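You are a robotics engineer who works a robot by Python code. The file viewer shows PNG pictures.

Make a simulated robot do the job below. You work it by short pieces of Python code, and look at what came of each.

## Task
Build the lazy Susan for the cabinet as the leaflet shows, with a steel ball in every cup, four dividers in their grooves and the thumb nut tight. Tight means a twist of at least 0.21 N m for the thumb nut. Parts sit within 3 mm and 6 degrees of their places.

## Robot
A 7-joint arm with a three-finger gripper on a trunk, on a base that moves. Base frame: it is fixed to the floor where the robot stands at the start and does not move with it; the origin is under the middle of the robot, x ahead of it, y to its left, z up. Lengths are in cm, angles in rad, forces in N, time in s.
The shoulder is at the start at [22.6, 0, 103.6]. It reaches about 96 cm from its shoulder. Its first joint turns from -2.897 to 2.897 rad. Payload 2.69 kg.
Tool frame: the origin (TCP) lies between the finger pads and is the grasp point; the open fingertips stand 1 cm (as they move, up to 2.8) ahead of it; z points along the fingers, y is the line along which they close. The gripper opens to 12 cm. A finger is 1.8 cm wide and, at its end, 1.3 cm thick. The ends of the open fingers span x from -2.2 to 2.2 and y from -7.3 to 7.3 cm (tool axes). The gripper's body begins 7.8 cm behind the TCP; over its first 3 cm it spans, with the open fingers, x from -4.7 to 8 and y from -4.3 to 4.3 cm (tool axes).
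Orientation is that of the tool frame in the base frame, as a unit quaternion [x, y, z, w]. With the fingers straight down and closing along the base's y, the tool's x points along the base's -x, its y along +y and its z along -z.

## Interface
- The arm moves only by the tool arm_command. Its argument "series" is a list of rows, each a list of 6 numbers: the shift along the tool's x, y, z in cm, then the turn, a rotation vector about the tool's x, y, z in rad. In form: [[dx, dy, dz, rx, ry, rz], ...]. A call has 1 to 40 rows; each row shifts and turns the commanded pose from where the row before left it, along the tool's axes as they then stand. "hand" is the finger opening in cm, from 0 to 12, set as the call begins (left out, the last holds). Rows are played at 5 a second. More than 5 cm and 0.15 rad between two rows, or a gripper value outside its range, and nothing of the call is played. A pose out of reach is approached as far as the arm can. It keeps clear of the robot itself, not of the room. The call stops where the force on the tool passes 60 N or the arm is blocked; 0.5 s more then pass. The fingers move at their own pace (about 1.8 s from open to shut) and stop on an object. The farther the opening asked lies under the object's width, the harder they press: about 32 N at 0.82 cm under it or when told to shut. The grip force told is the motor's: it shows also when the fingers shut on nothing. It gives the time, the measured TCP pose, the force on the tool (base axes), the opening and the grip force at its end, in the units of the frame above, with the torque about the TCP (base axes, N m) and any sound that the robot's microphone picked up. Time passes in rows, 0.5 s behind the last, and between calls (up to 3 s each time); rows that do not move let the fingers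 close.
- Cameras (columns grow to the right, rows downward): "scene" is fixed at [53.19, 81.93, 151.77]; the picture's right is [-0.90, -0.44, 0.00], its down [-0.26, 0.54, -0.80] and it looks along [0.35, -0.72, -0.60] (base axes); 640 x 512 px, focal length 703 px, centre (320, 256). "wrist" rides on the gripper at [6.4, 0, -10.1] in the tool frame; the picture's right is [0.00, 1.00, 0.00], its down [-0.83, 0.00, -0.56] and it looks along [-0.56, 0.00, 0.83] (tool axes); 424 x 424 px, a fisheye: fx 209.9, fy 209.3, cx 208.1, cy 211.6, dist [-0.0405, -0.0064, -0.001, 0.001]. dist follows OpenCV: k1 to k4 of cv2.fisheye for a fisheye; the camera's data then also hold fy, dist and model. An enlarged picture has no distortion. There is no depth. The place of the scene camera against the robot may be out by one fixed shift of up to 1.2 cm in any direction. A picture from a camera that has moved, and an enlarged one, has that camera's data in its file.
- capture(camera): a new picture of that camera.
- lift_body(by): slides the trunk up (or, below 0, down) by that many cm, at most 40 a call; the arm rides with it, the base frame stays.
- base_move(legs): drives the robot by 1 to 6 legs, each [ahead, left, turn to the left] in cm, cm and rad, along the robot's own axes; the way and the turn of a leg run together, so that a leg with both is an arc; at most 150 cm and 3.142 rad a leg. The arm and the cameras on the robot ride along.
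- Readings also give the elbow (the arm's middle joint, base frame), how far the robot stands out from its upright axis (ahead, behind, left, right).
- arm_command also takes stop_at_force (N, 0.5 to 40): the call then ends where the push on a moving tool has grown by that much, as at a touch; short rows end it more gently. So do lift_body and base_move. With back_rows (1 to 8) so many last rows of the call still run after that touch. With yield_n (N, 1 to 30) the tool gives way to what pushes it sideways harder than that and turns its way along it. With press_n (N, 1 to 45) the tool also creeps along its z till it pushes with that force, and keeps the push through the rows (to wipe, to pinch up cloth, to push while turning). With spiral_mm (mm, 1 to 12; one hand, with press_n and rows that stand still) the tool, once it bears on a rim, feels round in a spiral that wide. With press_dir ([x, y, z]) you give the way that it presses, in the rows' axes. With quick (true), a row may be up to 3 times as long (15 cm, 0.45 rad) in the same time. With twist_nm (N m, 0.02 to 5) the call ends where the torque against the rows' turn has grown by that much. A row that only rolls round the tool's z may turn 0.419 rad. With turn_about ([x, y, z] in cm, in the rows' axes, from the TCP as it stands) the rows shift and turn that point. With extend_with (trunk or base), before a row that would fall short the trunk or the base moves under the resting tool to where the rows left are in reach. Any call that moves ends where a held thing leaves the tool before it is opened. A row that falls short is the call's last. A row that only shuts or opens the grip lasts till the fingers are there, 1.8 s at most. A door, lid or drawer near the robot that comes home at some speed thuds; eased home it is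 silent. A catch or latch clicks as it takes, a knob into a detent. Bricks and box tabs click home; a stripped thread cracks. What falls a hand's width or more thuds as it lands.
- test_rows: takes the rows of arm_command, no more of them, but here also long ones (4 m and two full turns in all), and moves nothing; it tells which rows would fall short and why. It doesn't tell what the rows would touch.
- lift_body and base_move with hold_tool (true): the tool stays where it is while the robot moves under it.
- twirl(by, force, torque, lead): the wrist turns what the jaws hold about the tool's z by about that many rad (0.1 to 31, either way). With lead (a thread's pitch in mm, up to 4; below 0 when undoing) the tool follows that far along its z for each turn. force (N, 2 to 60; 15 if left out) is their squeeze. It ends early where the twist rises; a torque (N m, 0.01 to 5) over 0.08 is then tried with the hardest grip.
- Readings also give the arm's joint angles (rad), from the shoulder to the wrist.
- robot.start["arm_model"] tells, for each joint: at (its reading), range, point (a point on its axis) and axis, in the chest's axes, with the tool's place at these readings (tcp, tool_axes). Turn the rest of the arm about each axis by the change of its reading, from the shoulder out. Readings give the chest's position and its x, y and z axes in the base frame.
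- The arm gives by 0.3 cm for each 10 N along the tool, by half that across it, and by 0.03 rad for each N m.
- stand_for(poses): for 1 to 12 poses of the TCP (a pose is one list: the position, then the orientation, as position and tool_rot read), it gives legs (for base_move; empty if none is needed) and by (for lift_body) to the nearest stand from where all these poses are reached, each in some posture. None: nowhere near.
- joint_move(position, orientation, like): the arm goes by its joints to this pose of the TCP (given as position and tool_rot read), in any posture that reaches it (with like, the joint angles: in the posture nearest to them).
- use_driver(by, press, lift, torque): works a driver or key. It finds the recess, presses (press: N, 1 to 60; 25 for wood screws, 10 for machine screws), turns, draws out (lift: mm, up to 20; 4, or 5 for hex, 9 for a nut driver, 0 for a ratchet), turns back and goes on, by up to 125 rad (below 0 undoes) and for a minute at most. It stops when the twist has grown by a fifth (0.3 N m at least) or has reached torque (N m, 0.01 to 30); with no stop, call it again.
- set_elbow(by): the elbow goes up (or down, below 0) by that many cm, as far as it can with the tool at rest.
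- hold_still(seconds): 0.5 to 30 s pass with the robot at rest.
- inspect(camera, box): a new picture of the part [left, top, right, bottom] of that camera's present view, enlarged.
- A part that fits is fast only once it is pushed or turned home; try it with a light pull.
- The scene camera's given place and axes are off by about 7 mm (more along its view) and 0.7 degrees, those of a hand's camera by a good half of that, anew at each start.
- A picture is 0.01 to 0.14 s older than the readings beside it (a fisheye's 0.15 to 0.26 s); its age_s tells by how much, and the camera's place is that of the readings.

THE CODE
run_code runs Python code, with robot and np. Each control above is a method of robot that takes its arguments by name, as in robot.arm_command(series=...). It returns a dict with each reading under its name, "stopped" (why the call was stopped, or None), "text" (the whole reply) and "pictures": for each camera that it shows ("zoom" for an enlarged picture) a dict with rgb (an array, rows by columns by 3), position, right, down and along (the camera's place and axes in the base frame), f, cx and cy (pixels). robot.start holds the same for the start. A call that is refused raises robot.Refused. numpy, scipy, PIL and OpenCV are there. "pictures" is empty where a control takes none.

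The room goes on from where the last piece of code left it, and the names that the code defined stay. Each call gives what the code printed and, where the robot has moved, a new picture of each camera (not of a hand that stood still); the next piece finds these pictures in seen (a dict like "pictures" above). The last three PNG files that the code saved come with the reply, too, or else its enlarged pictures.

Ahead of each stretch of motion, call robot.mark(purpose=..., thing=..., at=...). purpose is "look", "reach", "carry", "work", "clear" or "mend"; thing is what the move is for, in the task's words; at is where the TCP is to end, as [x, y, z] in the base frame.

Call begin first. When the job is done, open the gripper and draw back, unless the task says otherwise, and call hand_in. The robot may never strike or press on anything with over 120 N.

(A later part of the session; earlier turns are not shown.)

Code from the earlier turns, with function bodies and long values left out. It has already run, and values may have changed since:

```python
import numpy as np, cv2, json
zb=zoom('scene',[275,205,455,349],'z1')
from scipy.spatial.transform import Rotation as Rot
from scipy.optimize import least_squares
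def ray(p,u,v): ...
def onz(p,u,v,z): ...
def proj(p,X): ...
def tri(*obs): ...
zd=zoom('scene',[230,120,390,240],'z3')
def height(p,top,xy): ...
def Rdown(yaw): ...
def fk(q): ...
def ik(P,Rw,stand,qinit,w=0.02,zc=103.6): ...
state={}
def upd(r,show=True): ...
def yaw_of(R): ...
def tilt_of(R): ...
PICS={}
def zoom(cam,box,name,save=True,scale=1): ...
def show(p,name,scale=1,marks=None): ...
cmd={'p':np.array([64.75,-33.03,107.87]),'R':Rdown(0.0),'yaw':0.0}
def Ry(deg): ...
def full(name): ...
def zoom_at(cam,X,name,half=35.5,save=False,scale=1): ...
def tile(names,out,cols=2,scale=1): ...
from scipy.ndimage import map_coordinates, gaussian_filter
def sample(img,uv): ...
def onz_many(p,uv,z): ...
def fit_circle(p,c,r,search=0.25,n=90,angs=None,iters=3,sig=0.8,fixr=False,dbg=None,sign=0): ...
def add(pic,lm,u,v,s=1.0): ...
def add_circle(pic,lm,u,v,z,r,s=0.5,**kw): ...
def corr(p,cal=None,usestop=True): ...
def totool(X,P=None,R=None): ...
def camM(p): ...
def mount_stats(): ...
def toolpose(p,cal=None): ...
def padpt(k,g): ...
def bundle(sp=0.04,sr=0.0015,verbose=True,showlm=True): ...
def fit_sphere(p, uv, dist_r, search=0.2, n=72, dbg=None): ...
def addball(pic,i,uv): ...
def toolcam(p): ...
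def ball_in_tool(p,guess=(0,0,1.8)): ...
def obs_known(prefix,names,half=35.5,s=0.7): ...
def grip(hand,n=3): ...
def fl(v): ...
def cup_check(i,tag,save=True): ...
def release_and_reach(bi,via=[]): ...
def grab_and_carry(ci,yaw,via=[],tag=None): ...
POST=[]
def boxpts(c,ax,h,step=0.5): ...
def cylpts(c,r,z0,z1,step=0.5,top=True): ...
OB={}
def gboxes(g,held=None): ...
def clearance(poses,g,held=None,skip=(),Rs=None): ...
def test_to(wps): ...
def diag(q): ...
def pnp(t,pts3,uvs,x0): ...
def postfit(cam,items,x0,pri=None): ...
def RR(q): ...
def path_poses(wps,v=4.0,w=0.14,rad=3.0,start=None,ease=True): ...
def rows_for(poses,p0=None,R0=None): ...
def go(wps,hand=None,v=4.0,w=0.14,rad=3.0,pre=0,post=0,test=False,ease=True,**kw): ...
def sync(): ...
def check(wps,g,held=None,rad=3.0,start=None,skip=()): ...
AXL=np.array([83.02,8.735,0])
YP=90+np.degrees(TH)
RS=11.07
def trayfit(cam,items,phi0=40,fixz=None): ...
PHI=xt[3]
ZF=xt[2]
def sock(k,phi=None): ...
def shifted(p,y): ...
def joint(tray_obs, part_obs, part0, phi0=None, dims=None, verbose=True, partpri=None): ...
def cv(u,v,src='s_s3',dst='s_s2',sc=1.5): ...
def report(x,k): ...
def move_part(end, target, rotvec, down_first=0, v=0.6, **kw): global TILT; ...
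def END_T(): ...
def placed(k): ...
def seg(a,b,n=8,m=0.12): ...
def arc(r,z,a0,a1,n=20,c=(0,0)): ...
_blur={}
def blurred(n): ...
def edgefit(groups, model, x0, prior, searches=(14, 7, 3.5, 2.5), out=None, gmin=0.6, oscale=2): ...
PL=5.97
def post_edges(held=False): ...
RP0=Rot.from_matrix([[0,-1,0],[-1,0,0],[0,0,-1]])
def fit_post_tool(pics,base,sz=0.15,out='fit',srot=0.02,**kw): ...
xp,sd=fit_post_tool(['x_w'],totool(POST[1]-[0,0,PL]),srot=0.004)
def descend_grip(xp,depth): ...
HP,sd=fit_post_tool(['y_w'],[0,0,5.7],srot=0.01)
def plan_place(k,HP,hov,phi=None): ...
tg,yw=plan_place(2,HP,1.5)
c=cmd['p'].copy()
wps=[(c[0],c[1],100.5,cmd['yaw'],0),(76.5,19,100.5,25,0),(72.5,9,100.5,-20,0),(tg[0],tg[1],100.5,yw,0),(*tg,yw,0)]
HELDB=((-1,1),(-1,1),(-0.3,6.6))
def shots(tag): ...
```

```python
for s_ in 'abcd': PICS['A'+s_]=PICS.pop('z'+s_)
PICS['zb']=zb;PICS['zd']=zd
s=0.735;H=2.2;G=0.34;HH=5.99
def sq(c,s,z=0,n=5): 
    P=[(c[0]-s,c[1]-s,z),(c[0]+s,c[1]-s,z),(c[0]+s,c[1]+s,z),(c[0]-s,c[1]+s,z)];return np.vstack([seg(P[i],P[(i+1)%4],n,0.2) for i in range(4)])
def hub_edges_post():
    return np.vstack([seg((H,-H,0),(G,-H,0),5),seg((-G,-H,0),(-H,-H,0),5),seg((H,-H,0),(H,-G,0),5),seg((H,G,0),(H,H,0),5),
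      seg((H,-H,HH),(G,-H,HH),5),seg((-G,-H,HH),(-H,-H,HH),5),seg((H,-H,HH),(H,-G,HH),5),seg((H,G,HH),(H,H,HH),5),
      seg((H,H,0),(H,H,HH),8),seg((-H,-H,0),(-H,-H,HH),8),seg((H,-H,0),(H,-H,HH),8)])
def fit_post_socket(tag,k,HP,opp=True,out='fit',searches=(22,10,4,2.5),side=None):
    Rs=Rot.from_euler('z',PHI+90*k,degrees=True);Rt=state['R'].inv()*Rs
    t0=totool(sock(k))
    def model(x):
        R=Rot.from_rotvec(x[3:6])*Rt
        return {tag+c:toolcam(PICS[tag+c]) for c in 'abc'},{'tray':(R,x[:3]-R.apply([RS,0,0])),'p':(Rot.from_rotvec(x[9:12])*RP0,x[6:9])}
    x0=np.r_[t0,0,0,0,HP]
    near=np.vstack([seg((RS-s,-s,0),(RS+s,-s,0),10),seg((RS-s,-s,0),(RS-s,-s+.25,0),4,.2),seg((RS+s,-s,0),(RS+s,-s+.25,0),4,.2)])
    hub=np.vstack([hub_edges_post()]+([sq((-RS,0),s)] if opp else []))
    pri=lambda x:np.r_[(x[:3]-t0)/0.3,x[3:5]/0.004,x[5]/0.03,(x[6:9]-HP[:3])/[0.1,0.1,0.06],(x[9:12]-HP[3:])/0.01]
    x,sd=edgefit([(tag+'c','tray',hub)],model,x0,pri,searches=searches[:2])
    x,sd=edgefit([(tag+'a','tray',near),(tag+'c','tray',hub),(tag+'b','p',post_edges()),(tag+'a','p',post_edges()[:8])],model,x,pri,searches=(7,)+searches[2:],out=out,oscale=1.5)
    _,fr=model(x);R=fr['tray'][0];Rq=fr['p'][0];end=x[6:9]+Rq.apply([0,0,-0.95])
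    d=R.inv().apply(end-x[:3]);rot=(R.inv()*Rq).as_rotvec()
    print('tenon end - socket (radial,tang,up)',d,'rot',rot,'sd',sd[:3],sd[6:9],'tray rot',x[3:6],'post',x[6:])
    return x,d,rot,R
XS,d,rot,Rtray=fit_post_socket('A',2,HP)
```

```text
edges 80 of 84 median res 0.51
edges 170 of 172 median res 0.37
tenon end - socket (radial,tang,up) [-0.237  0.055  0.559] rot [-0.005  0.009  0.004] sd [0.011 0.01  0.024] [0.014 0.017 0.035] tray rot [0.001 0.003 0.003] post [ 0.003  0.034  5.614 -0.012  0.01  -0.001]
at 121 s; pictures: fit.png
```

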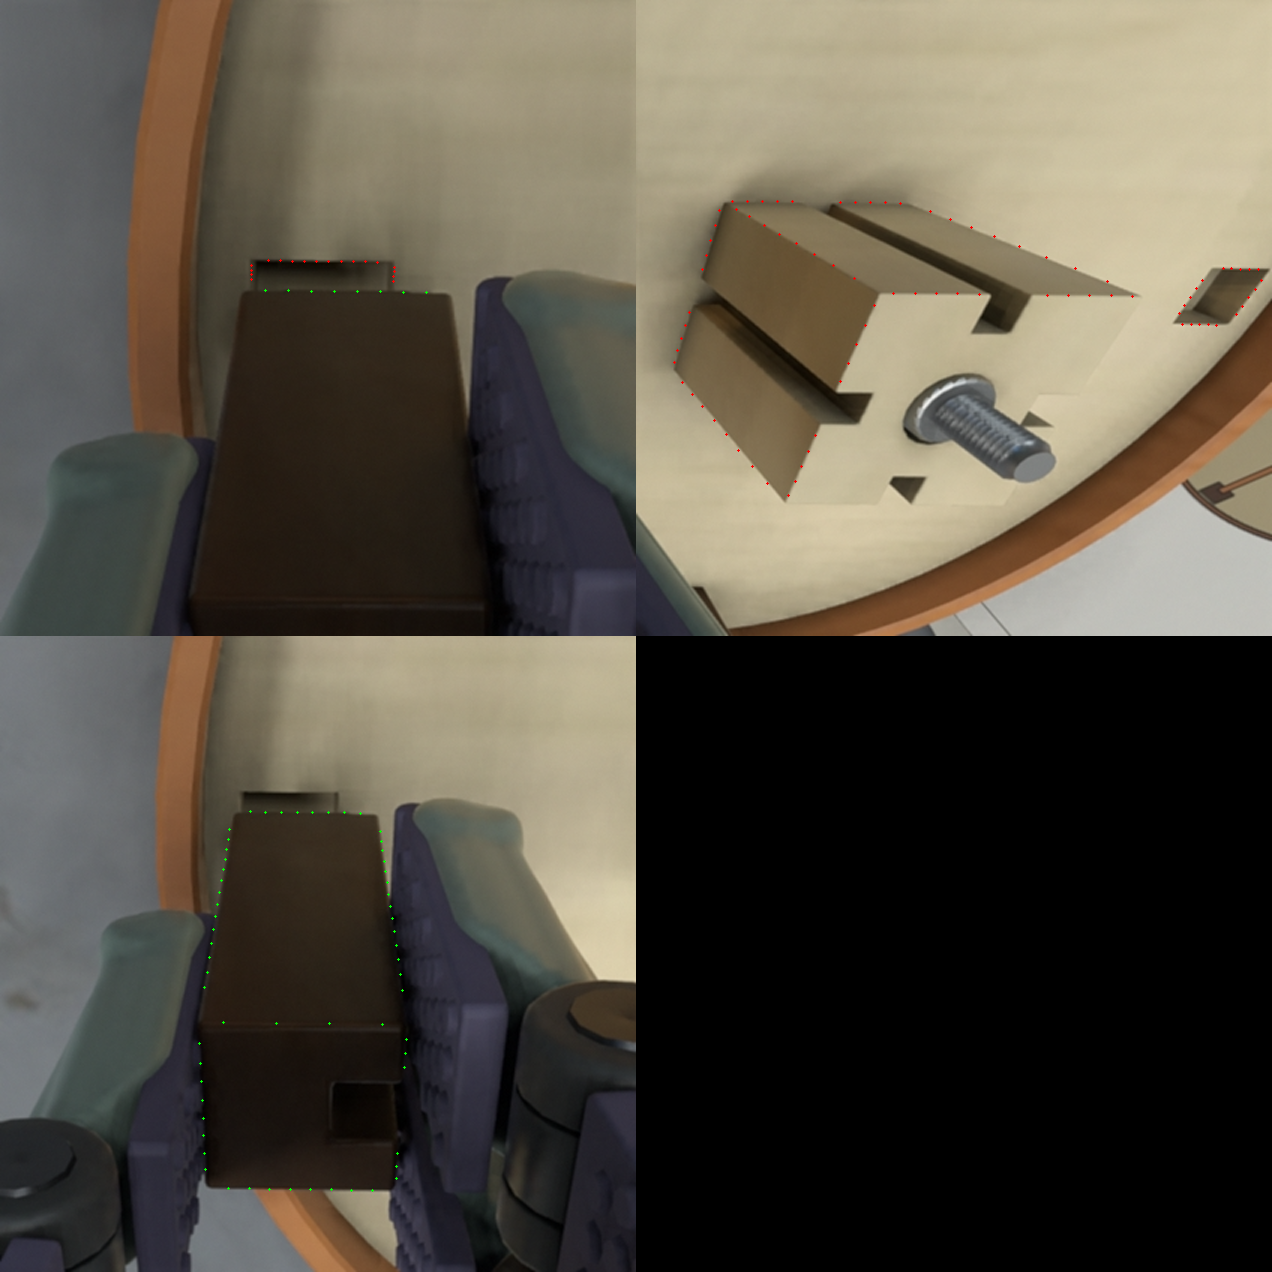

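```python
def nudge(d,Rtray,up,**kw):
    sh=cmd['R'].apply(Rtray.apply([-d[0],-d[1],0]));p=cmd['p']+sh;p[2]=cmd['p'][2]-(d[2]-up)
    return go([(*p,cmd['yaw'],cmd['pitch'])],v=0.4,**kw)
def shots(tag):
    zoom('wrist',[172,125,243,196],tag+'a',save=False);zoom('wrist',[160,130,265,235],tag+'b',save=False)
    zoom_at('wrist',AXL+[0,0,94.5],tag+'c',half=48)
nudge(d-[0,0.015,0],Rtray,0.25)
shots('B');XS,d,rot,Rtray=fit_post_socket('B',2,XS[6:])
```

```text
t 122.1 p [74.5, 1.43, 97.66] yaw -49.95 tilt [ 0.    -0.004] F [-0.4, -0.7, 0.3] Tq [0.01, -0.01, 0.01] grip 2.01 25.3 stop None
   q [-1.1, 1.791, 1.058, 2.382, 1.042, 1.74, 2.625] elbow [65.02, 35.52, 113.46] chest [36.63, 6.04, 104.01]
    {"joints allow a turn about the tool's z of": [0.524, -1.222]}
   read-cmd [ 0.164 -0.049 -0.122] rot [-0.004 -0.    -0.001]
edges 83 of 84 median res 0.39
edges 165 of 172 median res 0.35
tenon end - socket (radial,tang,up) [-0.106  0.025  0.283] rot [-0.006  0.013  0.007] sd [0.011 0.012 0.024] [0.015 0.018 0.035] tray rot [0.001 0.003 0.005] post [-0.004  0.05   5.642 -0.015  0.013 -0.003]
at 122 s; pictures: scene, wrist, fit.png
```

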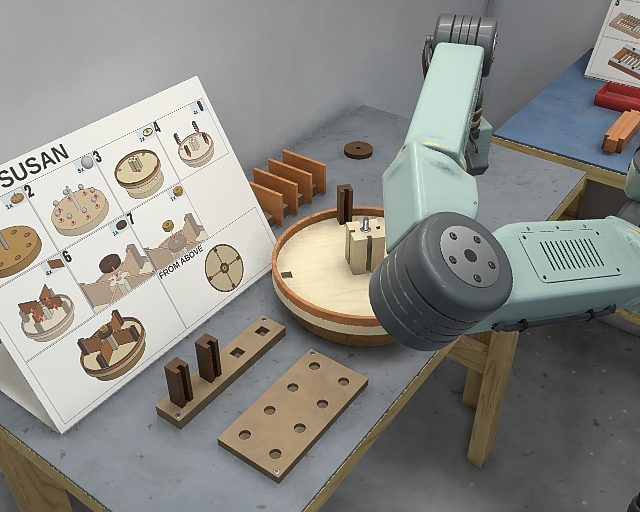

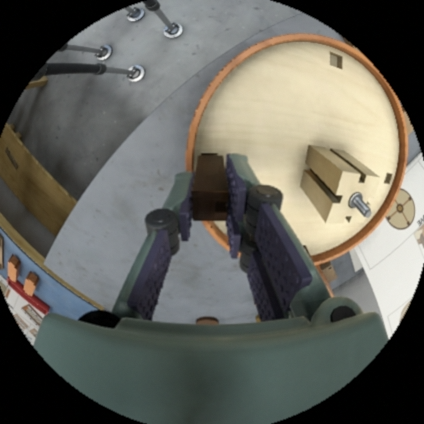

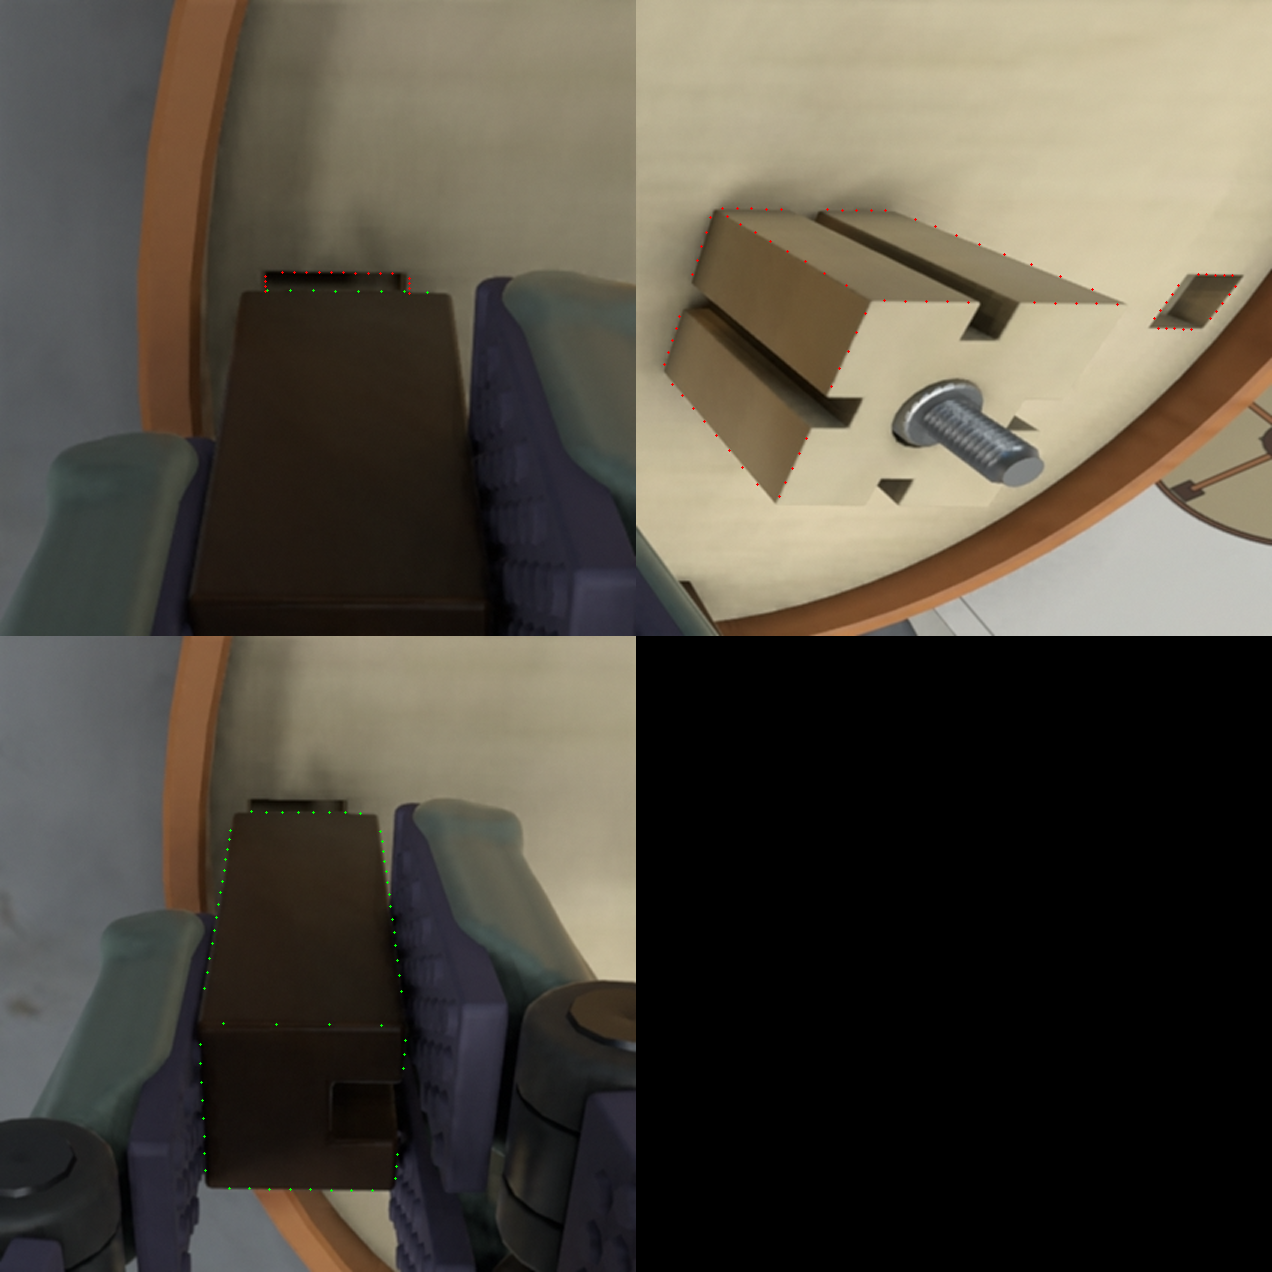

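```python
def insert(d,Rtray,depth,f=4,v=0.25):
    sh=cmd['R'].apply(Rtray.apply([-d[0],-d[1],0]));p=cmd['p']+sh;p[2]=cmd['p'][2];z0=state['p'][2]
    r=go([(p[0],p[1],p[2]-0.02,cmd['yaw'],cmd['pitch']),(p[0],p[1],p[2]-d[2]-depth-0.35,cmd['yaw'],cmd['pitch'])],v=v,rad=0.01,stop_at_force=f)
    print('sank',z0-state['p'][2],'needed',d[2]+depth);return r
robot.mark(purpose='work',thing='post',at=fl(cmd['p']-[0,0,1.25]))
r=insert(d-[0,0.015,0],Rtray,0.95)
shots('C');tile(['Ca','Cc'],'t1',scale=1.5)
```

```text
t 124.3 p [74.4, 1.37, 96.54] yaw -49.95 tilt [ 0.002 -0.005] F [0.9, 0.1, -0.9] Tq [0.02, -0.05, 0.0] grip 2.01 25.5 stop stopped in row 9: the force on the tool changed by as much as was asked; the commanded pose now lies on the row's line, as far along as the tool got
   q [-1.103, 1.773, 1.084, 2.405, 1.07, 1.726, 2.618] elbow [64.96, 35.9, 112.83] chest [36.63, 6.04, 104.0]
    {"joints allow a turn about the tool's z of": [0.524, -1.396], 'stopped in row 9': "the force on the tool changed by as much as was asked; the commanded pose now lies on the row's line, as far along as the tool got"}
sank 1.1199999999999903 needed 1.2331053330486141
at 124 s; pictures: scene, wrist, t1.png
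```

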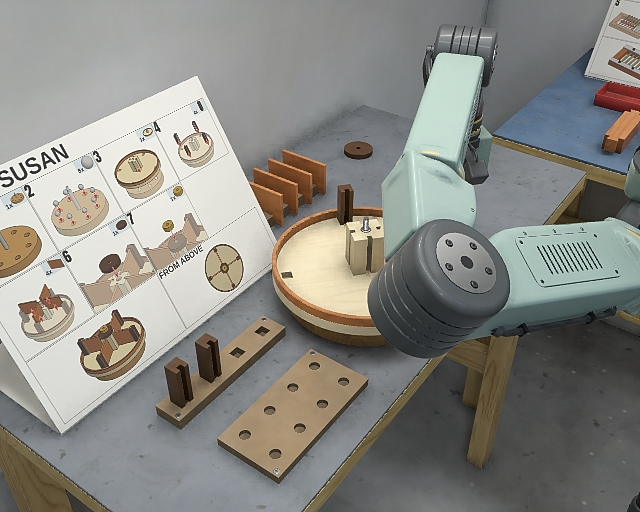

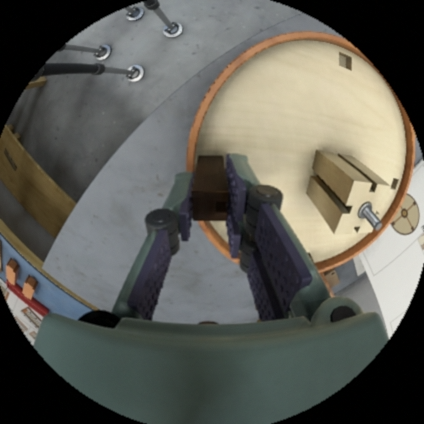

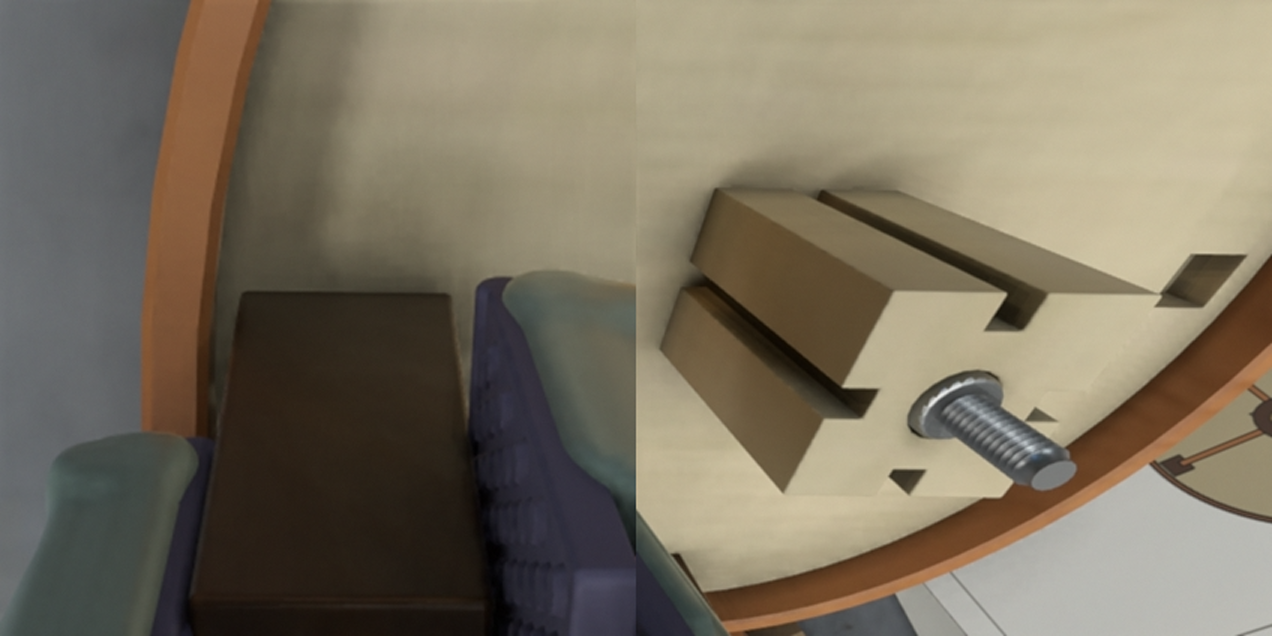

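```python
placed(2)
def leave_and_hover(i,via,rad):
    c=cmd['p'].copy();P=POST[i]
    wps=[(c[0],c[1],101.8,cmd['yaw'],0)]+via+[(P[0],P[1],99,YP,0),(P[0],P[1],96.6,YP,0)]
    k=check(wps,3.4,rad=rad);assert min(v[0] for v in k.values())>=0.45
    robot.mark(purpose='clear',thing='post',at=fl([c[0],c[1],101.8]));grip(3.4,2)
    robot.mark(purpose='reach',thing='post',at=fl([P[0],P[1],92.6]))
    go(wps,v=3.5,rad=rad)
    zoom('wrist',[165,115,255,205],'x_w',save=False)
    xp,sd=fit_post_tool(['x_w'],totool(POST[i]-[0,0,PL]),srot=0.004,oscale=1.5);print(xp,sd,totool(POST[i]-[0,0,PL]));return xp
xp=leave_and_hover(2,[(76,16,102,15,0)],[1.6,6,2])
```

```text
clear {'post1': (2.3, [92.8, 33.4, 96.6, 80.8, 0.0]), 'post2': (1.4, [92.8, 33.4, 96.6, 80.8, 0.0]), 'post3': (2.3, [92.8, 33.4, 96.6, 80.8, 0.0]), 'tray': (2.9, [74.2, 1.4, 97.5, -49.9, 0.0]), 'hub': (3.0, [74.9, 7.0, 101.9, -25.3, 0.0]), 'set2': (0.3, [74.2, 1.4, 97.5, -49.9, 0.0])}
Traceback (most recent call last):
  File "code70", line 12, in <module>
    xp=leave_and_hover(2,[(76,16,102,15,0)],[1.6,6,2])
  File "code70", line 6, in leave_and_hover
    k=check(wps,3.4,rad=rad);assert min(v[0] for v in k.values())>=0.45
                                    ^^^^^^^^^^^^^^^^^^^^^^^^^^^^^^^^^^^
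AssertionError
at 124 s; pictures: none, as the robot has not moved
```

```python
del OB['post1']
def leave_and_hover(i,via,rad,own):
    c=cmd['p'].copy();P=POST[i]
    wps=[(c[0],c[1],101.8,cmd['yaw'],0)]+via+[(P[0],P[1],99,YP,0),(P[0],P[1],96.6,YP,0)]
    k=check(wps,3.4,rad=rad);assert min(v[0] for n,v in k.items() if n!=own)>=1.2
    robot.mark(purpose='clear',thing='post',at=fl([c[0],c[1],101.8]));grip(3.4,2)
    robot.mark(purpose='reach',thing='post',at=fl([P[0],P[1],92.6]))
    go(wps,v=3.5,rad=rad)
    zoom('wrist',[165,115,255,205],'x_w',save=False)
    xp,sd=fit_post_tool(['x_w'],totool(POST[i]-[0,0,PL]),srot=0.004,oscale=1.5);print(xp,sd,totool(POST[i]-[0,0,PL]));return xp
xp=leave_and_hover(2,[(76,16,102,15,0)],[1.6,6,2],'set2')
```

```text
clear {'post2': (1.4, [92.8, 33.4, 96.6, 80.8, 0.0]), 'post3': (2.3, [92.8, 33.4, 96.6, 80.8, 0.0]), 'tray': (2.9, [74.2, 1.4, 97.5, -49.9, 0.0]), 'hub': (3.0, [74.9, 7.0, 101.9, -25.3, 0.0]), 'set2': (0.3, [74.2, 1.4, 97.5, -49.9, 0.0])}
t 126.1 p [74.33, 1.49, 96.48] yaw -49.95 tilt [ 0.    -0.004] F [0.1, 0.1, -0.8] Tq [-0.02, 0.02, -0.02] grip 3.41 0.0 stop None
   q [-1.101, 1.772, 1.086, 2.409, 1.072, 1.724, 2.616] elbow [65.27, 35.89, 112.73] chest [36.63, 6.04, 104.01]
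    {'mean force': [0.24, 0.16, -0.05], "joints allow a turn about the tool's z of": [0.524, -1.396]}
t 130.7 p [92.95, 33.4, 96.53] yaw 80.76 tilt [0.004 0.001] F [0.8, -0.4, -0.1] Tq [0.02, -0.03, 0.02] grip 3.43 0.1 stop None
   q [-1.358, 1.915, 1.497, 1.562, 1.227, 1.641, 1.503] elbow [57.08, 38.39, 116.32] chest [36.62, 6.05, 104.01]
    {"joints allow a turn about the tool's z of": [1.396, -1.047]}
   read-cmd [ 0.17   0.039 -0.07 ] rot [ 0.001 -0.004 -0.002]
edges 62 of 62 median res 0.50
[ 0.158  0.078  9.758 -0.     0.003 -0.004] [0.023 0.016 0.06  0.003 0.003 0.01 ] [0.082 0.201 9.579]
at 131 s; pictures: scene, wrist, fit.png
```

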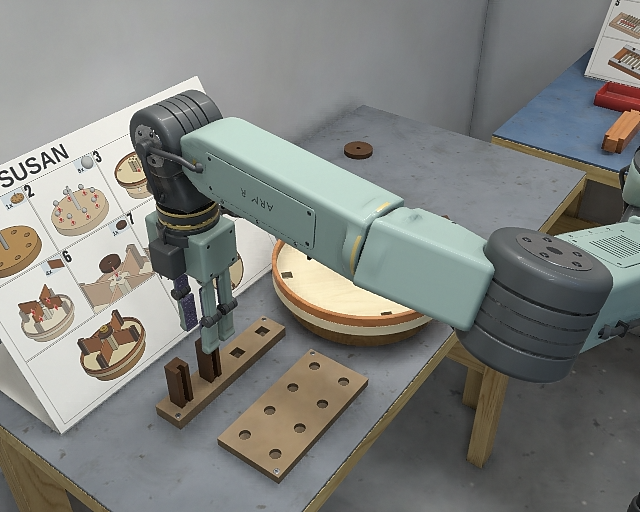

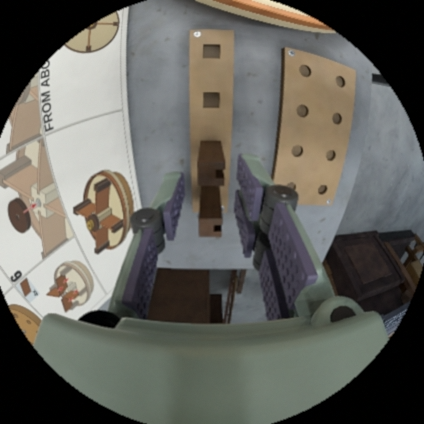

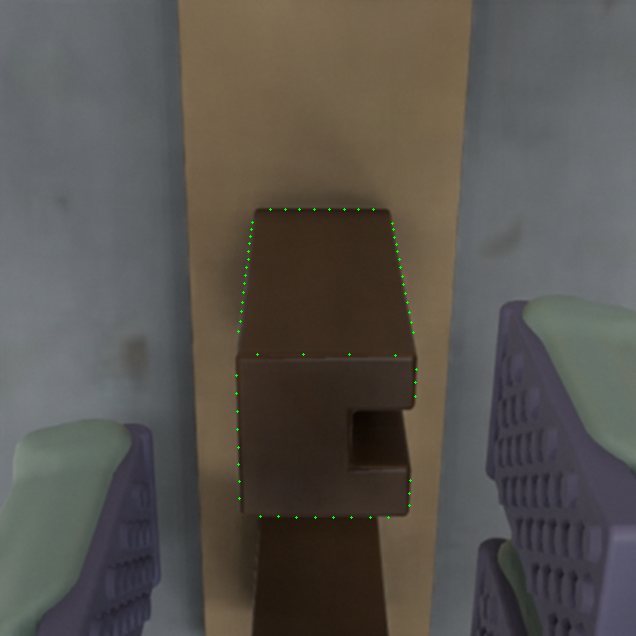

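```python
r=descend_grip(xp,4.0)
zoom('wrist',[160,130,265,235],'y_w',save=False)
HP,sd=fit_post_tool(['y_w'],[0,0,5.7],srot=0.01,out=None);print(HP,sd)
tg,yw=plan_place(1,HP,1.5);tg=tg-[0.17,0,-0.03];c=cmd['p'].copy()
wps=[(c[0],c[1],100.5,cmd['yaw'],0),(tg[0],tg[1],100.5,yw,0),(*tg,yw,0)]
k=check(wps,2.0,held=HELDB,rad=[2,1.3],skip=('post2',));go(wps,rad=[2,1.3],test=True);print(tg,yw)
assert min(v[0] for n,v in k.items() if n!='tray')>=1.2
robot.mark(purpose='carry',thing='post',at=fl(tg-[0,0,1.5]))
r=go(wps,v=3.3,rad=[2,1.3])
shots('D');XS,d,rot,Rtray=fit_post_socket('D',1,HP,opp=False)
```

```text
t 132.2 p [92.91, 33.09, 92.55] yaw 80.76 tilt [ 0.003 -0.   ] F [0.1, 0.3, -0.6] Tq [0.01, 0.02, 0.03] grip 3.43 0.1 stop None
   q [-1.361, 1.868, 1.541, 1.609, 1.274, 1.585, 1.478] elbow [57.13, 39.05, 114.4] chest [36.62, 6.04, 104.01]
    {"joints allow a turn about the tool's z of": [1.571, -1.745]}
   read-cmd [ 0.232 -0.127 -0.05 ] rot [-0.    -0.003 -0.004]
t 133.5 p [92.9, 33.1, 92.54] yaw 80.76 tilt [ 0.003 -0.   ] F [0.1, -0.2, 0.0] Tq [0.02, -0.01, -0.02] grip 2.0 24.9 stop None
   q [-1.361, 1.868, 1.541, 1.609, 1.274, 1.585, 1.478] elbow [57.13, 39.05, 114.4] chest [36.63, 6.04, 104.01]
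    {'mean force': [0.0, 0.12, -0.34], "joints allow a turn about the tool's z of": [1.571, -1.745]}
edges 58 of 62 median res 0.21
[-0.095 -0.011  5.686 -0.001  0.007 -0.008] [0.02  0.019 0.043 0.003 0.003 0.01 ]
clear {'post3': (1.9, [92.7, 33.2, 93.6, 81.0, 0.0]), 'tray': (0.7, [75.8, 17.3, 98.2, 219.6, 0.0])}
22 rows every row is in reach
[75.805 17.26  98.249] 219.58745187958095
t 138.3 p [75.9, 17.29, 98.05] yaw -140.48 tilt [0.006 0.002] F [-0.2, 0.5, 0.4] Tq [0.0, -0.01, -0.02] grip 2.0 25.5 stop None
   q [-1.637, 1.925, 1.145, 2.29, 1.03, 1.632, -1.44] elbow [47.69, 39.51, 117.43] chest [36.53, 6.09, 103.78]
    {"joints allow a turn about the tool's z of": [4.538, -0.175]}
   read-cmd [ 0.095  0.03  -0.199] rot [ 0.002 -0.006 -0.001]
edges 63 of 64 median res 0.22
edges 145 of 152 median res 0.34
tenon end - socket (radial,tang,up) [0.113 0.011 0.566] rot [-0.016  0.005  0.009] sd [0.013 0.011 0.025] [0.015 0.017 0.039] tray rot [-0.001  0.002  0.012] post [-0.085 -0.004  5.724 -0.003  0.012 -0.006]
at 138 s; pictures: scene, wrist, fit.png
```

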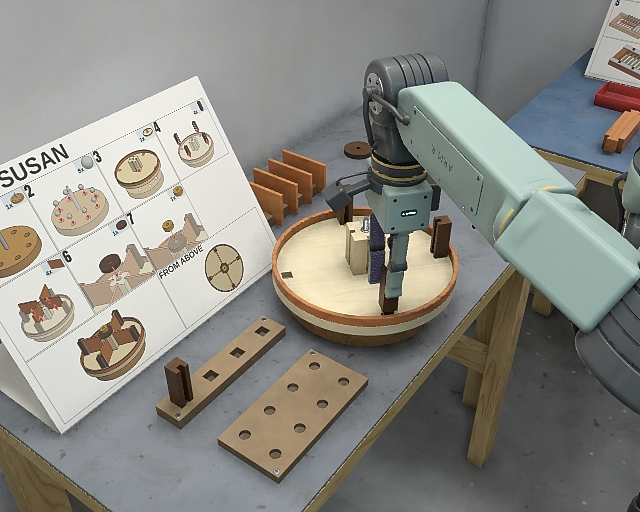

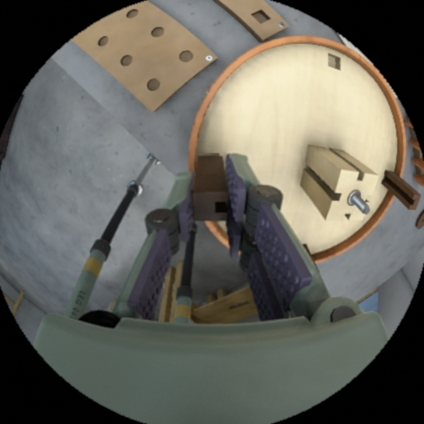

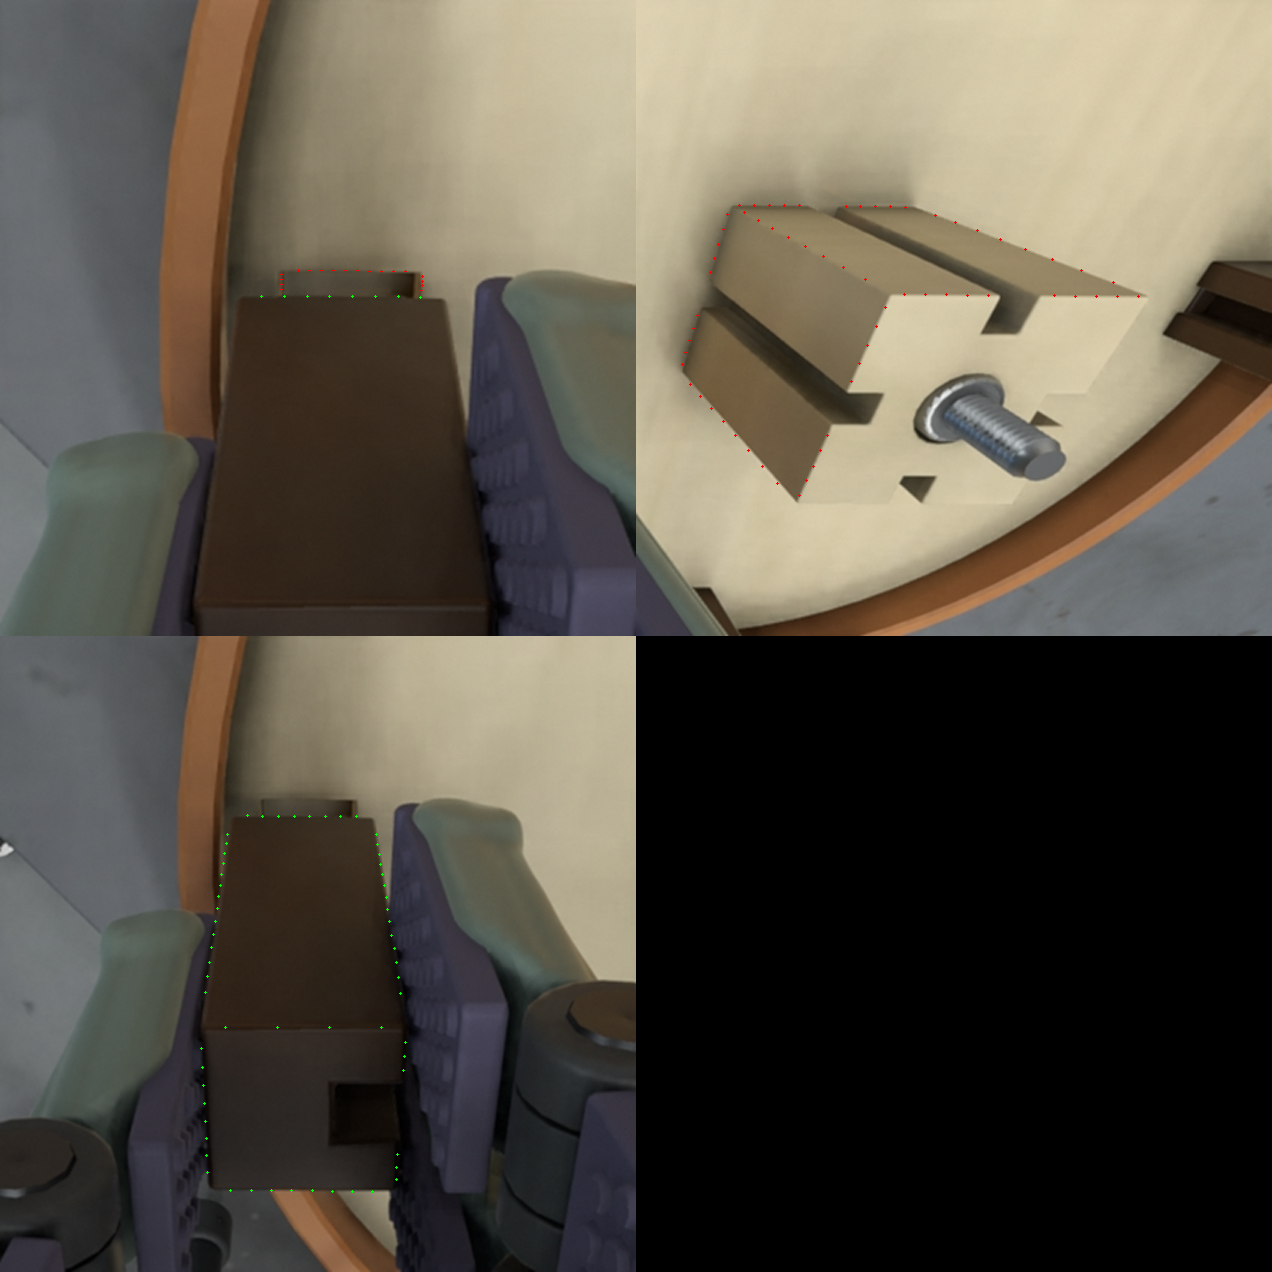

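```python
nudge(d-[0,0.015,0],Rtray,0.22)
shots('E');XS,d,rot,Rtray=fit_post_socket('E',1,XS[6:],opp=False,out=None)
if np.abs(d[:2]).max()<0.13:
    robot.mark(purpose='work',thing='post',at=fl(cmd['p']-[0,0,1.2]))
    r=insert(d-[0,0.015,0],Rtray,0.95)
shots('F');tile(['Ea','Fa'],'t1',scale=1.5)
```

```text
t 139.2 p [76.12, 17.29, 97.85] yaw -140.59 tilt [0.006 0.002] F [-0.9, -0.4, -0.3] Tq [0.01, 0.05, 0.01] grip 2.0 25.5 stop None
   q [-1.635, 1.925, 1.152, 2.295, 1.037, 1.625, -1.442] elbow [47.6, 39.22, 117.56] chest [36.52, 6.1, 103.78]
    {"joints allow a turn about the tool's z of": [4.538, -0.175]}
   read-cmd [ 0.245  0.12  -0.053] rot [ 0.002 -0.006 -0.003]
edges 64 of 64 median res 0.27
edges 149 of 152 median res 0.31
tenon end - socket (radial,tang,up) [-0.015  0.055  0.143] rot [-0.019  0.01   0.009] sd [0.012 0.012 0.025] [0.014 0.018 0.035] tray rot [-0.001  0.002  0.015] post [-0.103  0.018  5.781 -0.008  0.016 -0.006]
t 141.0 p [76.03, 17.19, 96.46] yaw -140.59 tilt [0.006 0.002] F [-0.3, -1.1, 2.7] Tq [-0.01, 0.01, 0.01] grip 2.0 25.4 stop None
   q [-1.632, 1.913, 1.185, 2.311, 1.066, 1.604, -1.447] elbow [47.85, 39.7, 117.32] chest [36.51, 6.09, 103.79]
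    {"joints allow a turn about the tool's z of": [4.538, -0.175]}
   read-cmd [ 0.134 -0.016 -0.   ] rot [ 0.002 -0.006 -0.003]
sank 1.3900000000000006 needed 1.093021057063512
at 141 s; pictures: scene, wrist, t1.png
```

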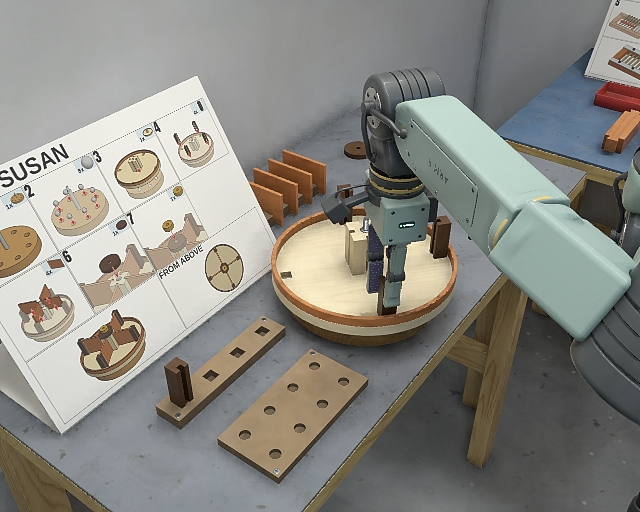

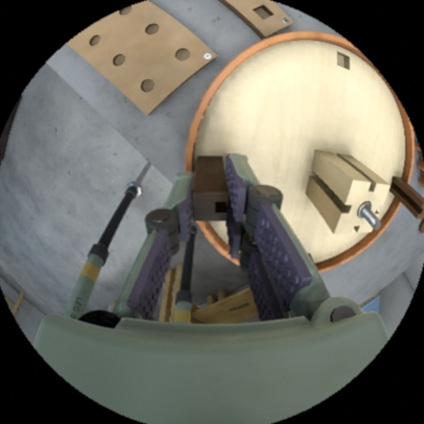

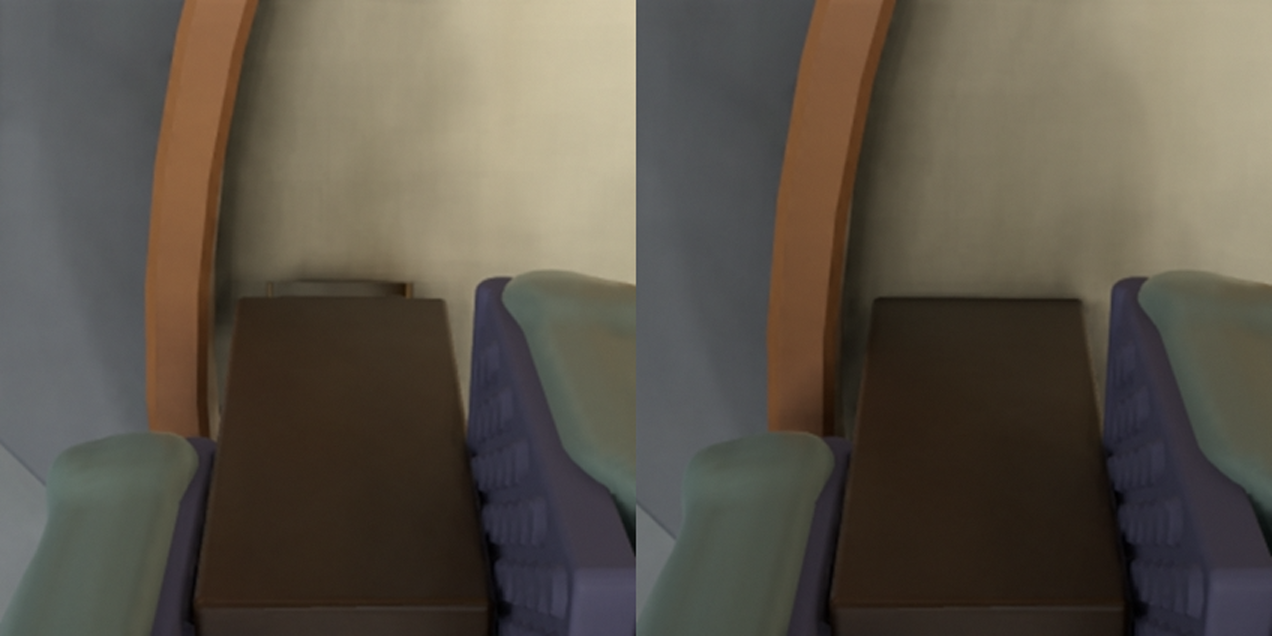

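```python
placed(1);del OB['post2']
xp=leave_and_hover(3,[],[1.6,2],'set1')
assert np.abs(xp[:2]).max()<0.5
r=descend_grip(xp*np.array([0.7,1,1,1,1,1]),4.0)
zoom('wrist',[160,130,265,235],'y_w',save=False)
HP,sd=fit_post_tool(['y_w'],[0,0,5.65],srot=0.006,out=None);print(HP,sd)
tg,yw=plan_place(0,HP,1.5);tg=tg-[0.17,0,-0.03];c=cmd['p'].copy()
wps=[(c[0],c[1],100.5,cmd['yaw'],0),(tg[0],tg[1],100.5,yw,0),(*tg,yw,0)]
k=check(wps,2.0,held=HELDB,rad=[2,1.3],skip=('post3',));go(wps,rad=[2,1.3],test=True);print(tg,yw)
assert min(v[0] for n,v in k.items() if n!='tray')>=1.2
robot.mark(purpose='carry',thing='post',at=fl(tg-[0,0,1.5]))
r=go(wps,v=3.3,rad=[2,1.3])
shots('G');XS,d,rot,Rtray=fit_post_socket('G',0,HP,opp=False)
```

```text
clear {'post3': (1.4, [93.6, 38.3, 96.6, 80.8, 0.0]), 'tray': (2.9, [75.9, 17.2, 97.5, 219.6, 0.0]), 'set1': (0.7, [75.9, 17.2, 99.5, 219.6, 0.0])}
t 142.0 p [76.11, 17.2, 96.41] yaw -140.59 tilt [0.006 0.002] F [-0.7, 0.1, 0.2] Tq [-0.01, 0.02, -0.01] grip 3.4 0.0 stop None
   q [-1.632, 1.911, 1.189, 2.314, 1.068, 1.602, -1.447] elbow [47.93, 39.48, 117.04] chest [36.52, 6.09, 103.78]
    {'mean force': [0.21, -0.06, 0.61], "joints allow a turn about the tool's z of": [4.538, -0.175]}
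t 146.7 p [93.62, 38.3, 96.53] yaw 80.99 tilt [ 0.003 -0.   ] F [0.6, -0.3, 0.0] Tq [0.01, -0.01, -0.02] grip 3.4 0.1 stop None
   q [-1.332, 1.796, 1.408, 1.415, 1.37, 1.759, 1.607] elbow [58.06, 39.23, 112.78] chest [36.43, 5.99, 103.91]
    {"joints allow a turn about the tool's z of": [1.396, -3.491]}
   read-cmd [ 0.062  0.017 -0.07 ] rot [-0.    -0.003  0.002]
edges 61 of 62 median res 0.42
[ 0.073  0.014  9.713 -0.001  0.003  0.004] [0.022 0.016 0.059 0.003 0.003 0.009] [0.029 0.086 9.58 ]
t 147.9 p [93.71, 38.33, 92.53] yaw 80.34 tilt [0. 0.] F [0.1, 0.3, 0.9] Tq [0.01, -0.02, 0.01] grip 3.4 0.1 stop None
   q [-1.342, 1.744, 1.449, 1.457, 1.41, 1.709, 1.6] elbow [58.16, 39.6, 110.53] chest [36.44, 5.99, 103.91]
    {"joints allow a turn about the tool's z of": [1.396, -4.538]}
   read-cmd [ 0.174  0.095 -0.07 ] rot [ 0.     0.    -0.006]
t 149.3 p [93.72, 38.33, 92.53] yaw 80.34 tilt [0. 0.] F [-0.9, 0.1, 0.3] Tq [0.0, -0.02, -0.01] grip 1.99 26.1 stop None
   q [-1.342, 1.744, 1.449, 1.457, 1.41, 1.709, 1.6] elbow [58.16, 39.6, 110.53] chest [36.43, 5.98, 103.91]
    {'mean force': [-0.37, -0.08, -0.04], "joints allow a turn about the tool's z of": [1.396, -4.538]}
edges 56 of 62 median res 0.35
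[ 0.09  -0.008  5.572 -0.003  0.001  0.009] [0.02  0.019 0.043 0.004 0.003 0.01 ]
clear {'tray': (0.6, [91.3, 15.9, 98.1, 130.6, 0.0])}
11 rows every row is in reach
[91.258 15.923 98.136] 130.5808247602591
Traceback (most recent call last):
  File "code74", line 11, in <module>
    assert min(v[0] for n,v in k.items() if n!='tray')>=1.2
           ~~~^^^^^^^^^^^^^^^^^^^^^^^^^^^^^^^^^^^^^^^^
ValueError: min() iterable argument is empty
at 149 s; pictures: scene, wrist, fit.png
```

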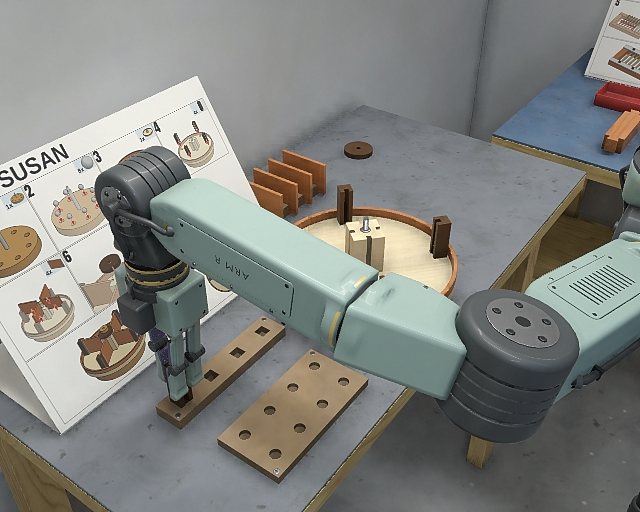

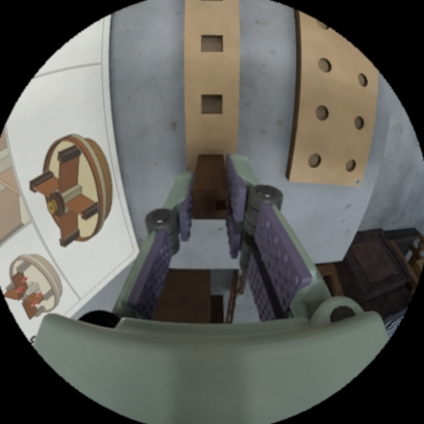

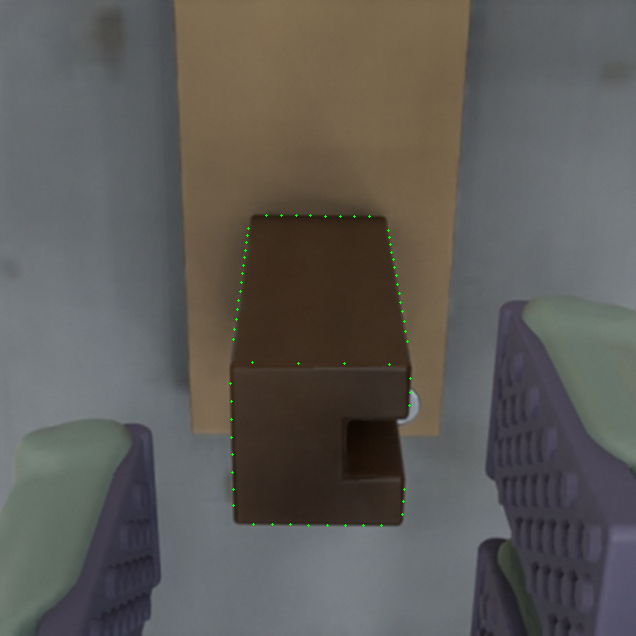

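```python
zoom('scene',[325,175,465,285],'r_s',save=False)
def hub_edges_scene():
    return np.vstack([seg((H,-H,0),(H,-H,HH),8,.25)[3:],seg((-H,H,0),(-H,H,HH),8,.25)[3:],seg((H,H,HH),(G,H,HH),6),seg((-G,H,HH),(-H,H,HH),6),seg((H,H,HH),(H,G,HH),5),seg((H,-G,HH),(H,-H,HH),5)])
def fit_tray_scene(pic,E,out='fit'):
    def model(x): return {pic:corr(PICS[pic])},{'tray':(Rot.from_euler('z',x[3],degrees=True),x[:3])}
    return edgefit([(pic,'tray',E)],model,[AXL[0],AXL[1],ZF,PHI],lambda x:(x[:3]-[AXL[0],AXL[1],ZF])/0.04,searches=(6,3,2.5),out=out,oscale=1.5)
E=np.vstack([hub_edges_scene(),seg((-RS+1,-1,1.5),(-RS+1,-1,PL),10),seg((-RS-1,1,1.5),(-RS-1,1,PL),10),seg((1,-RS-1,2),(1,-RS-1,PL),10),seg((-1,-RS+1,2),(-1,-RS+1,PL),10)])
xt,sd=fit_tray_scene('r_s',E,out=None);print(xt,sd)
if abs(xt[3]-PHI)<2: PHI=xt[3]
tg,yw=plan_place(0,HP,1.5);tg=tg-[0.15,0.03,-0.03]
wps=[(c[0],c[1],100.5,cmd['yaw'],0),(tg[0],tg[1],100.5,yw,0),(*tg,yw,0)]
robot.mark(purpose='carry',thing='post',at=fl(tg-[0,0,1.5]))
r=go(wps,v=3.3,rad=[2,1.3])
shots('G');XS,d,rot,Rtray=fit_post_socket('G',0,HP,opp=False)
```

```text
edges 72 of 72 median res 0.22
[83.024  8.77  91.004 39.427] [0.015 0.03  0.025 0.102]
t 152.1 p [91.59, 15.83, 97.97] yaw 129.79 tilt [-0.004  0.002] F [-0.2, 0.0, -0.3] Tq [0.01, -0.01, 0.01] grip 1.99 25.1 stop None
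   q [-1.199, 1.927, 1.374, 1.833, 1.175, 1.662, 0.188] elbow [61.94, 36.18, 116.84] chest [36.44, 5.99, 103.89]
    {"joints allow a turn about the tool's z of": [2.793, -1.396]}
   read-cmd [ 0.233  0.03  -0.166] rot [ 0.002  0.004 -0.003]
edges 64 of 64 median res 0.19
edges 147 of 152 median res 0.36
tenon end - socket (radial,tang,up) [0.003 0.072 0.631] rot [0.003 0.008 0.005] sd [0.012 0.013 0.027] [0.014 0.016 0.036] tray rot [-0.002  0.002  0.002] post [ 0.106  0.015  5.561 -0.008  0.002  0.004]
at 152 s; pictures: scene, wrist, fit.png
```

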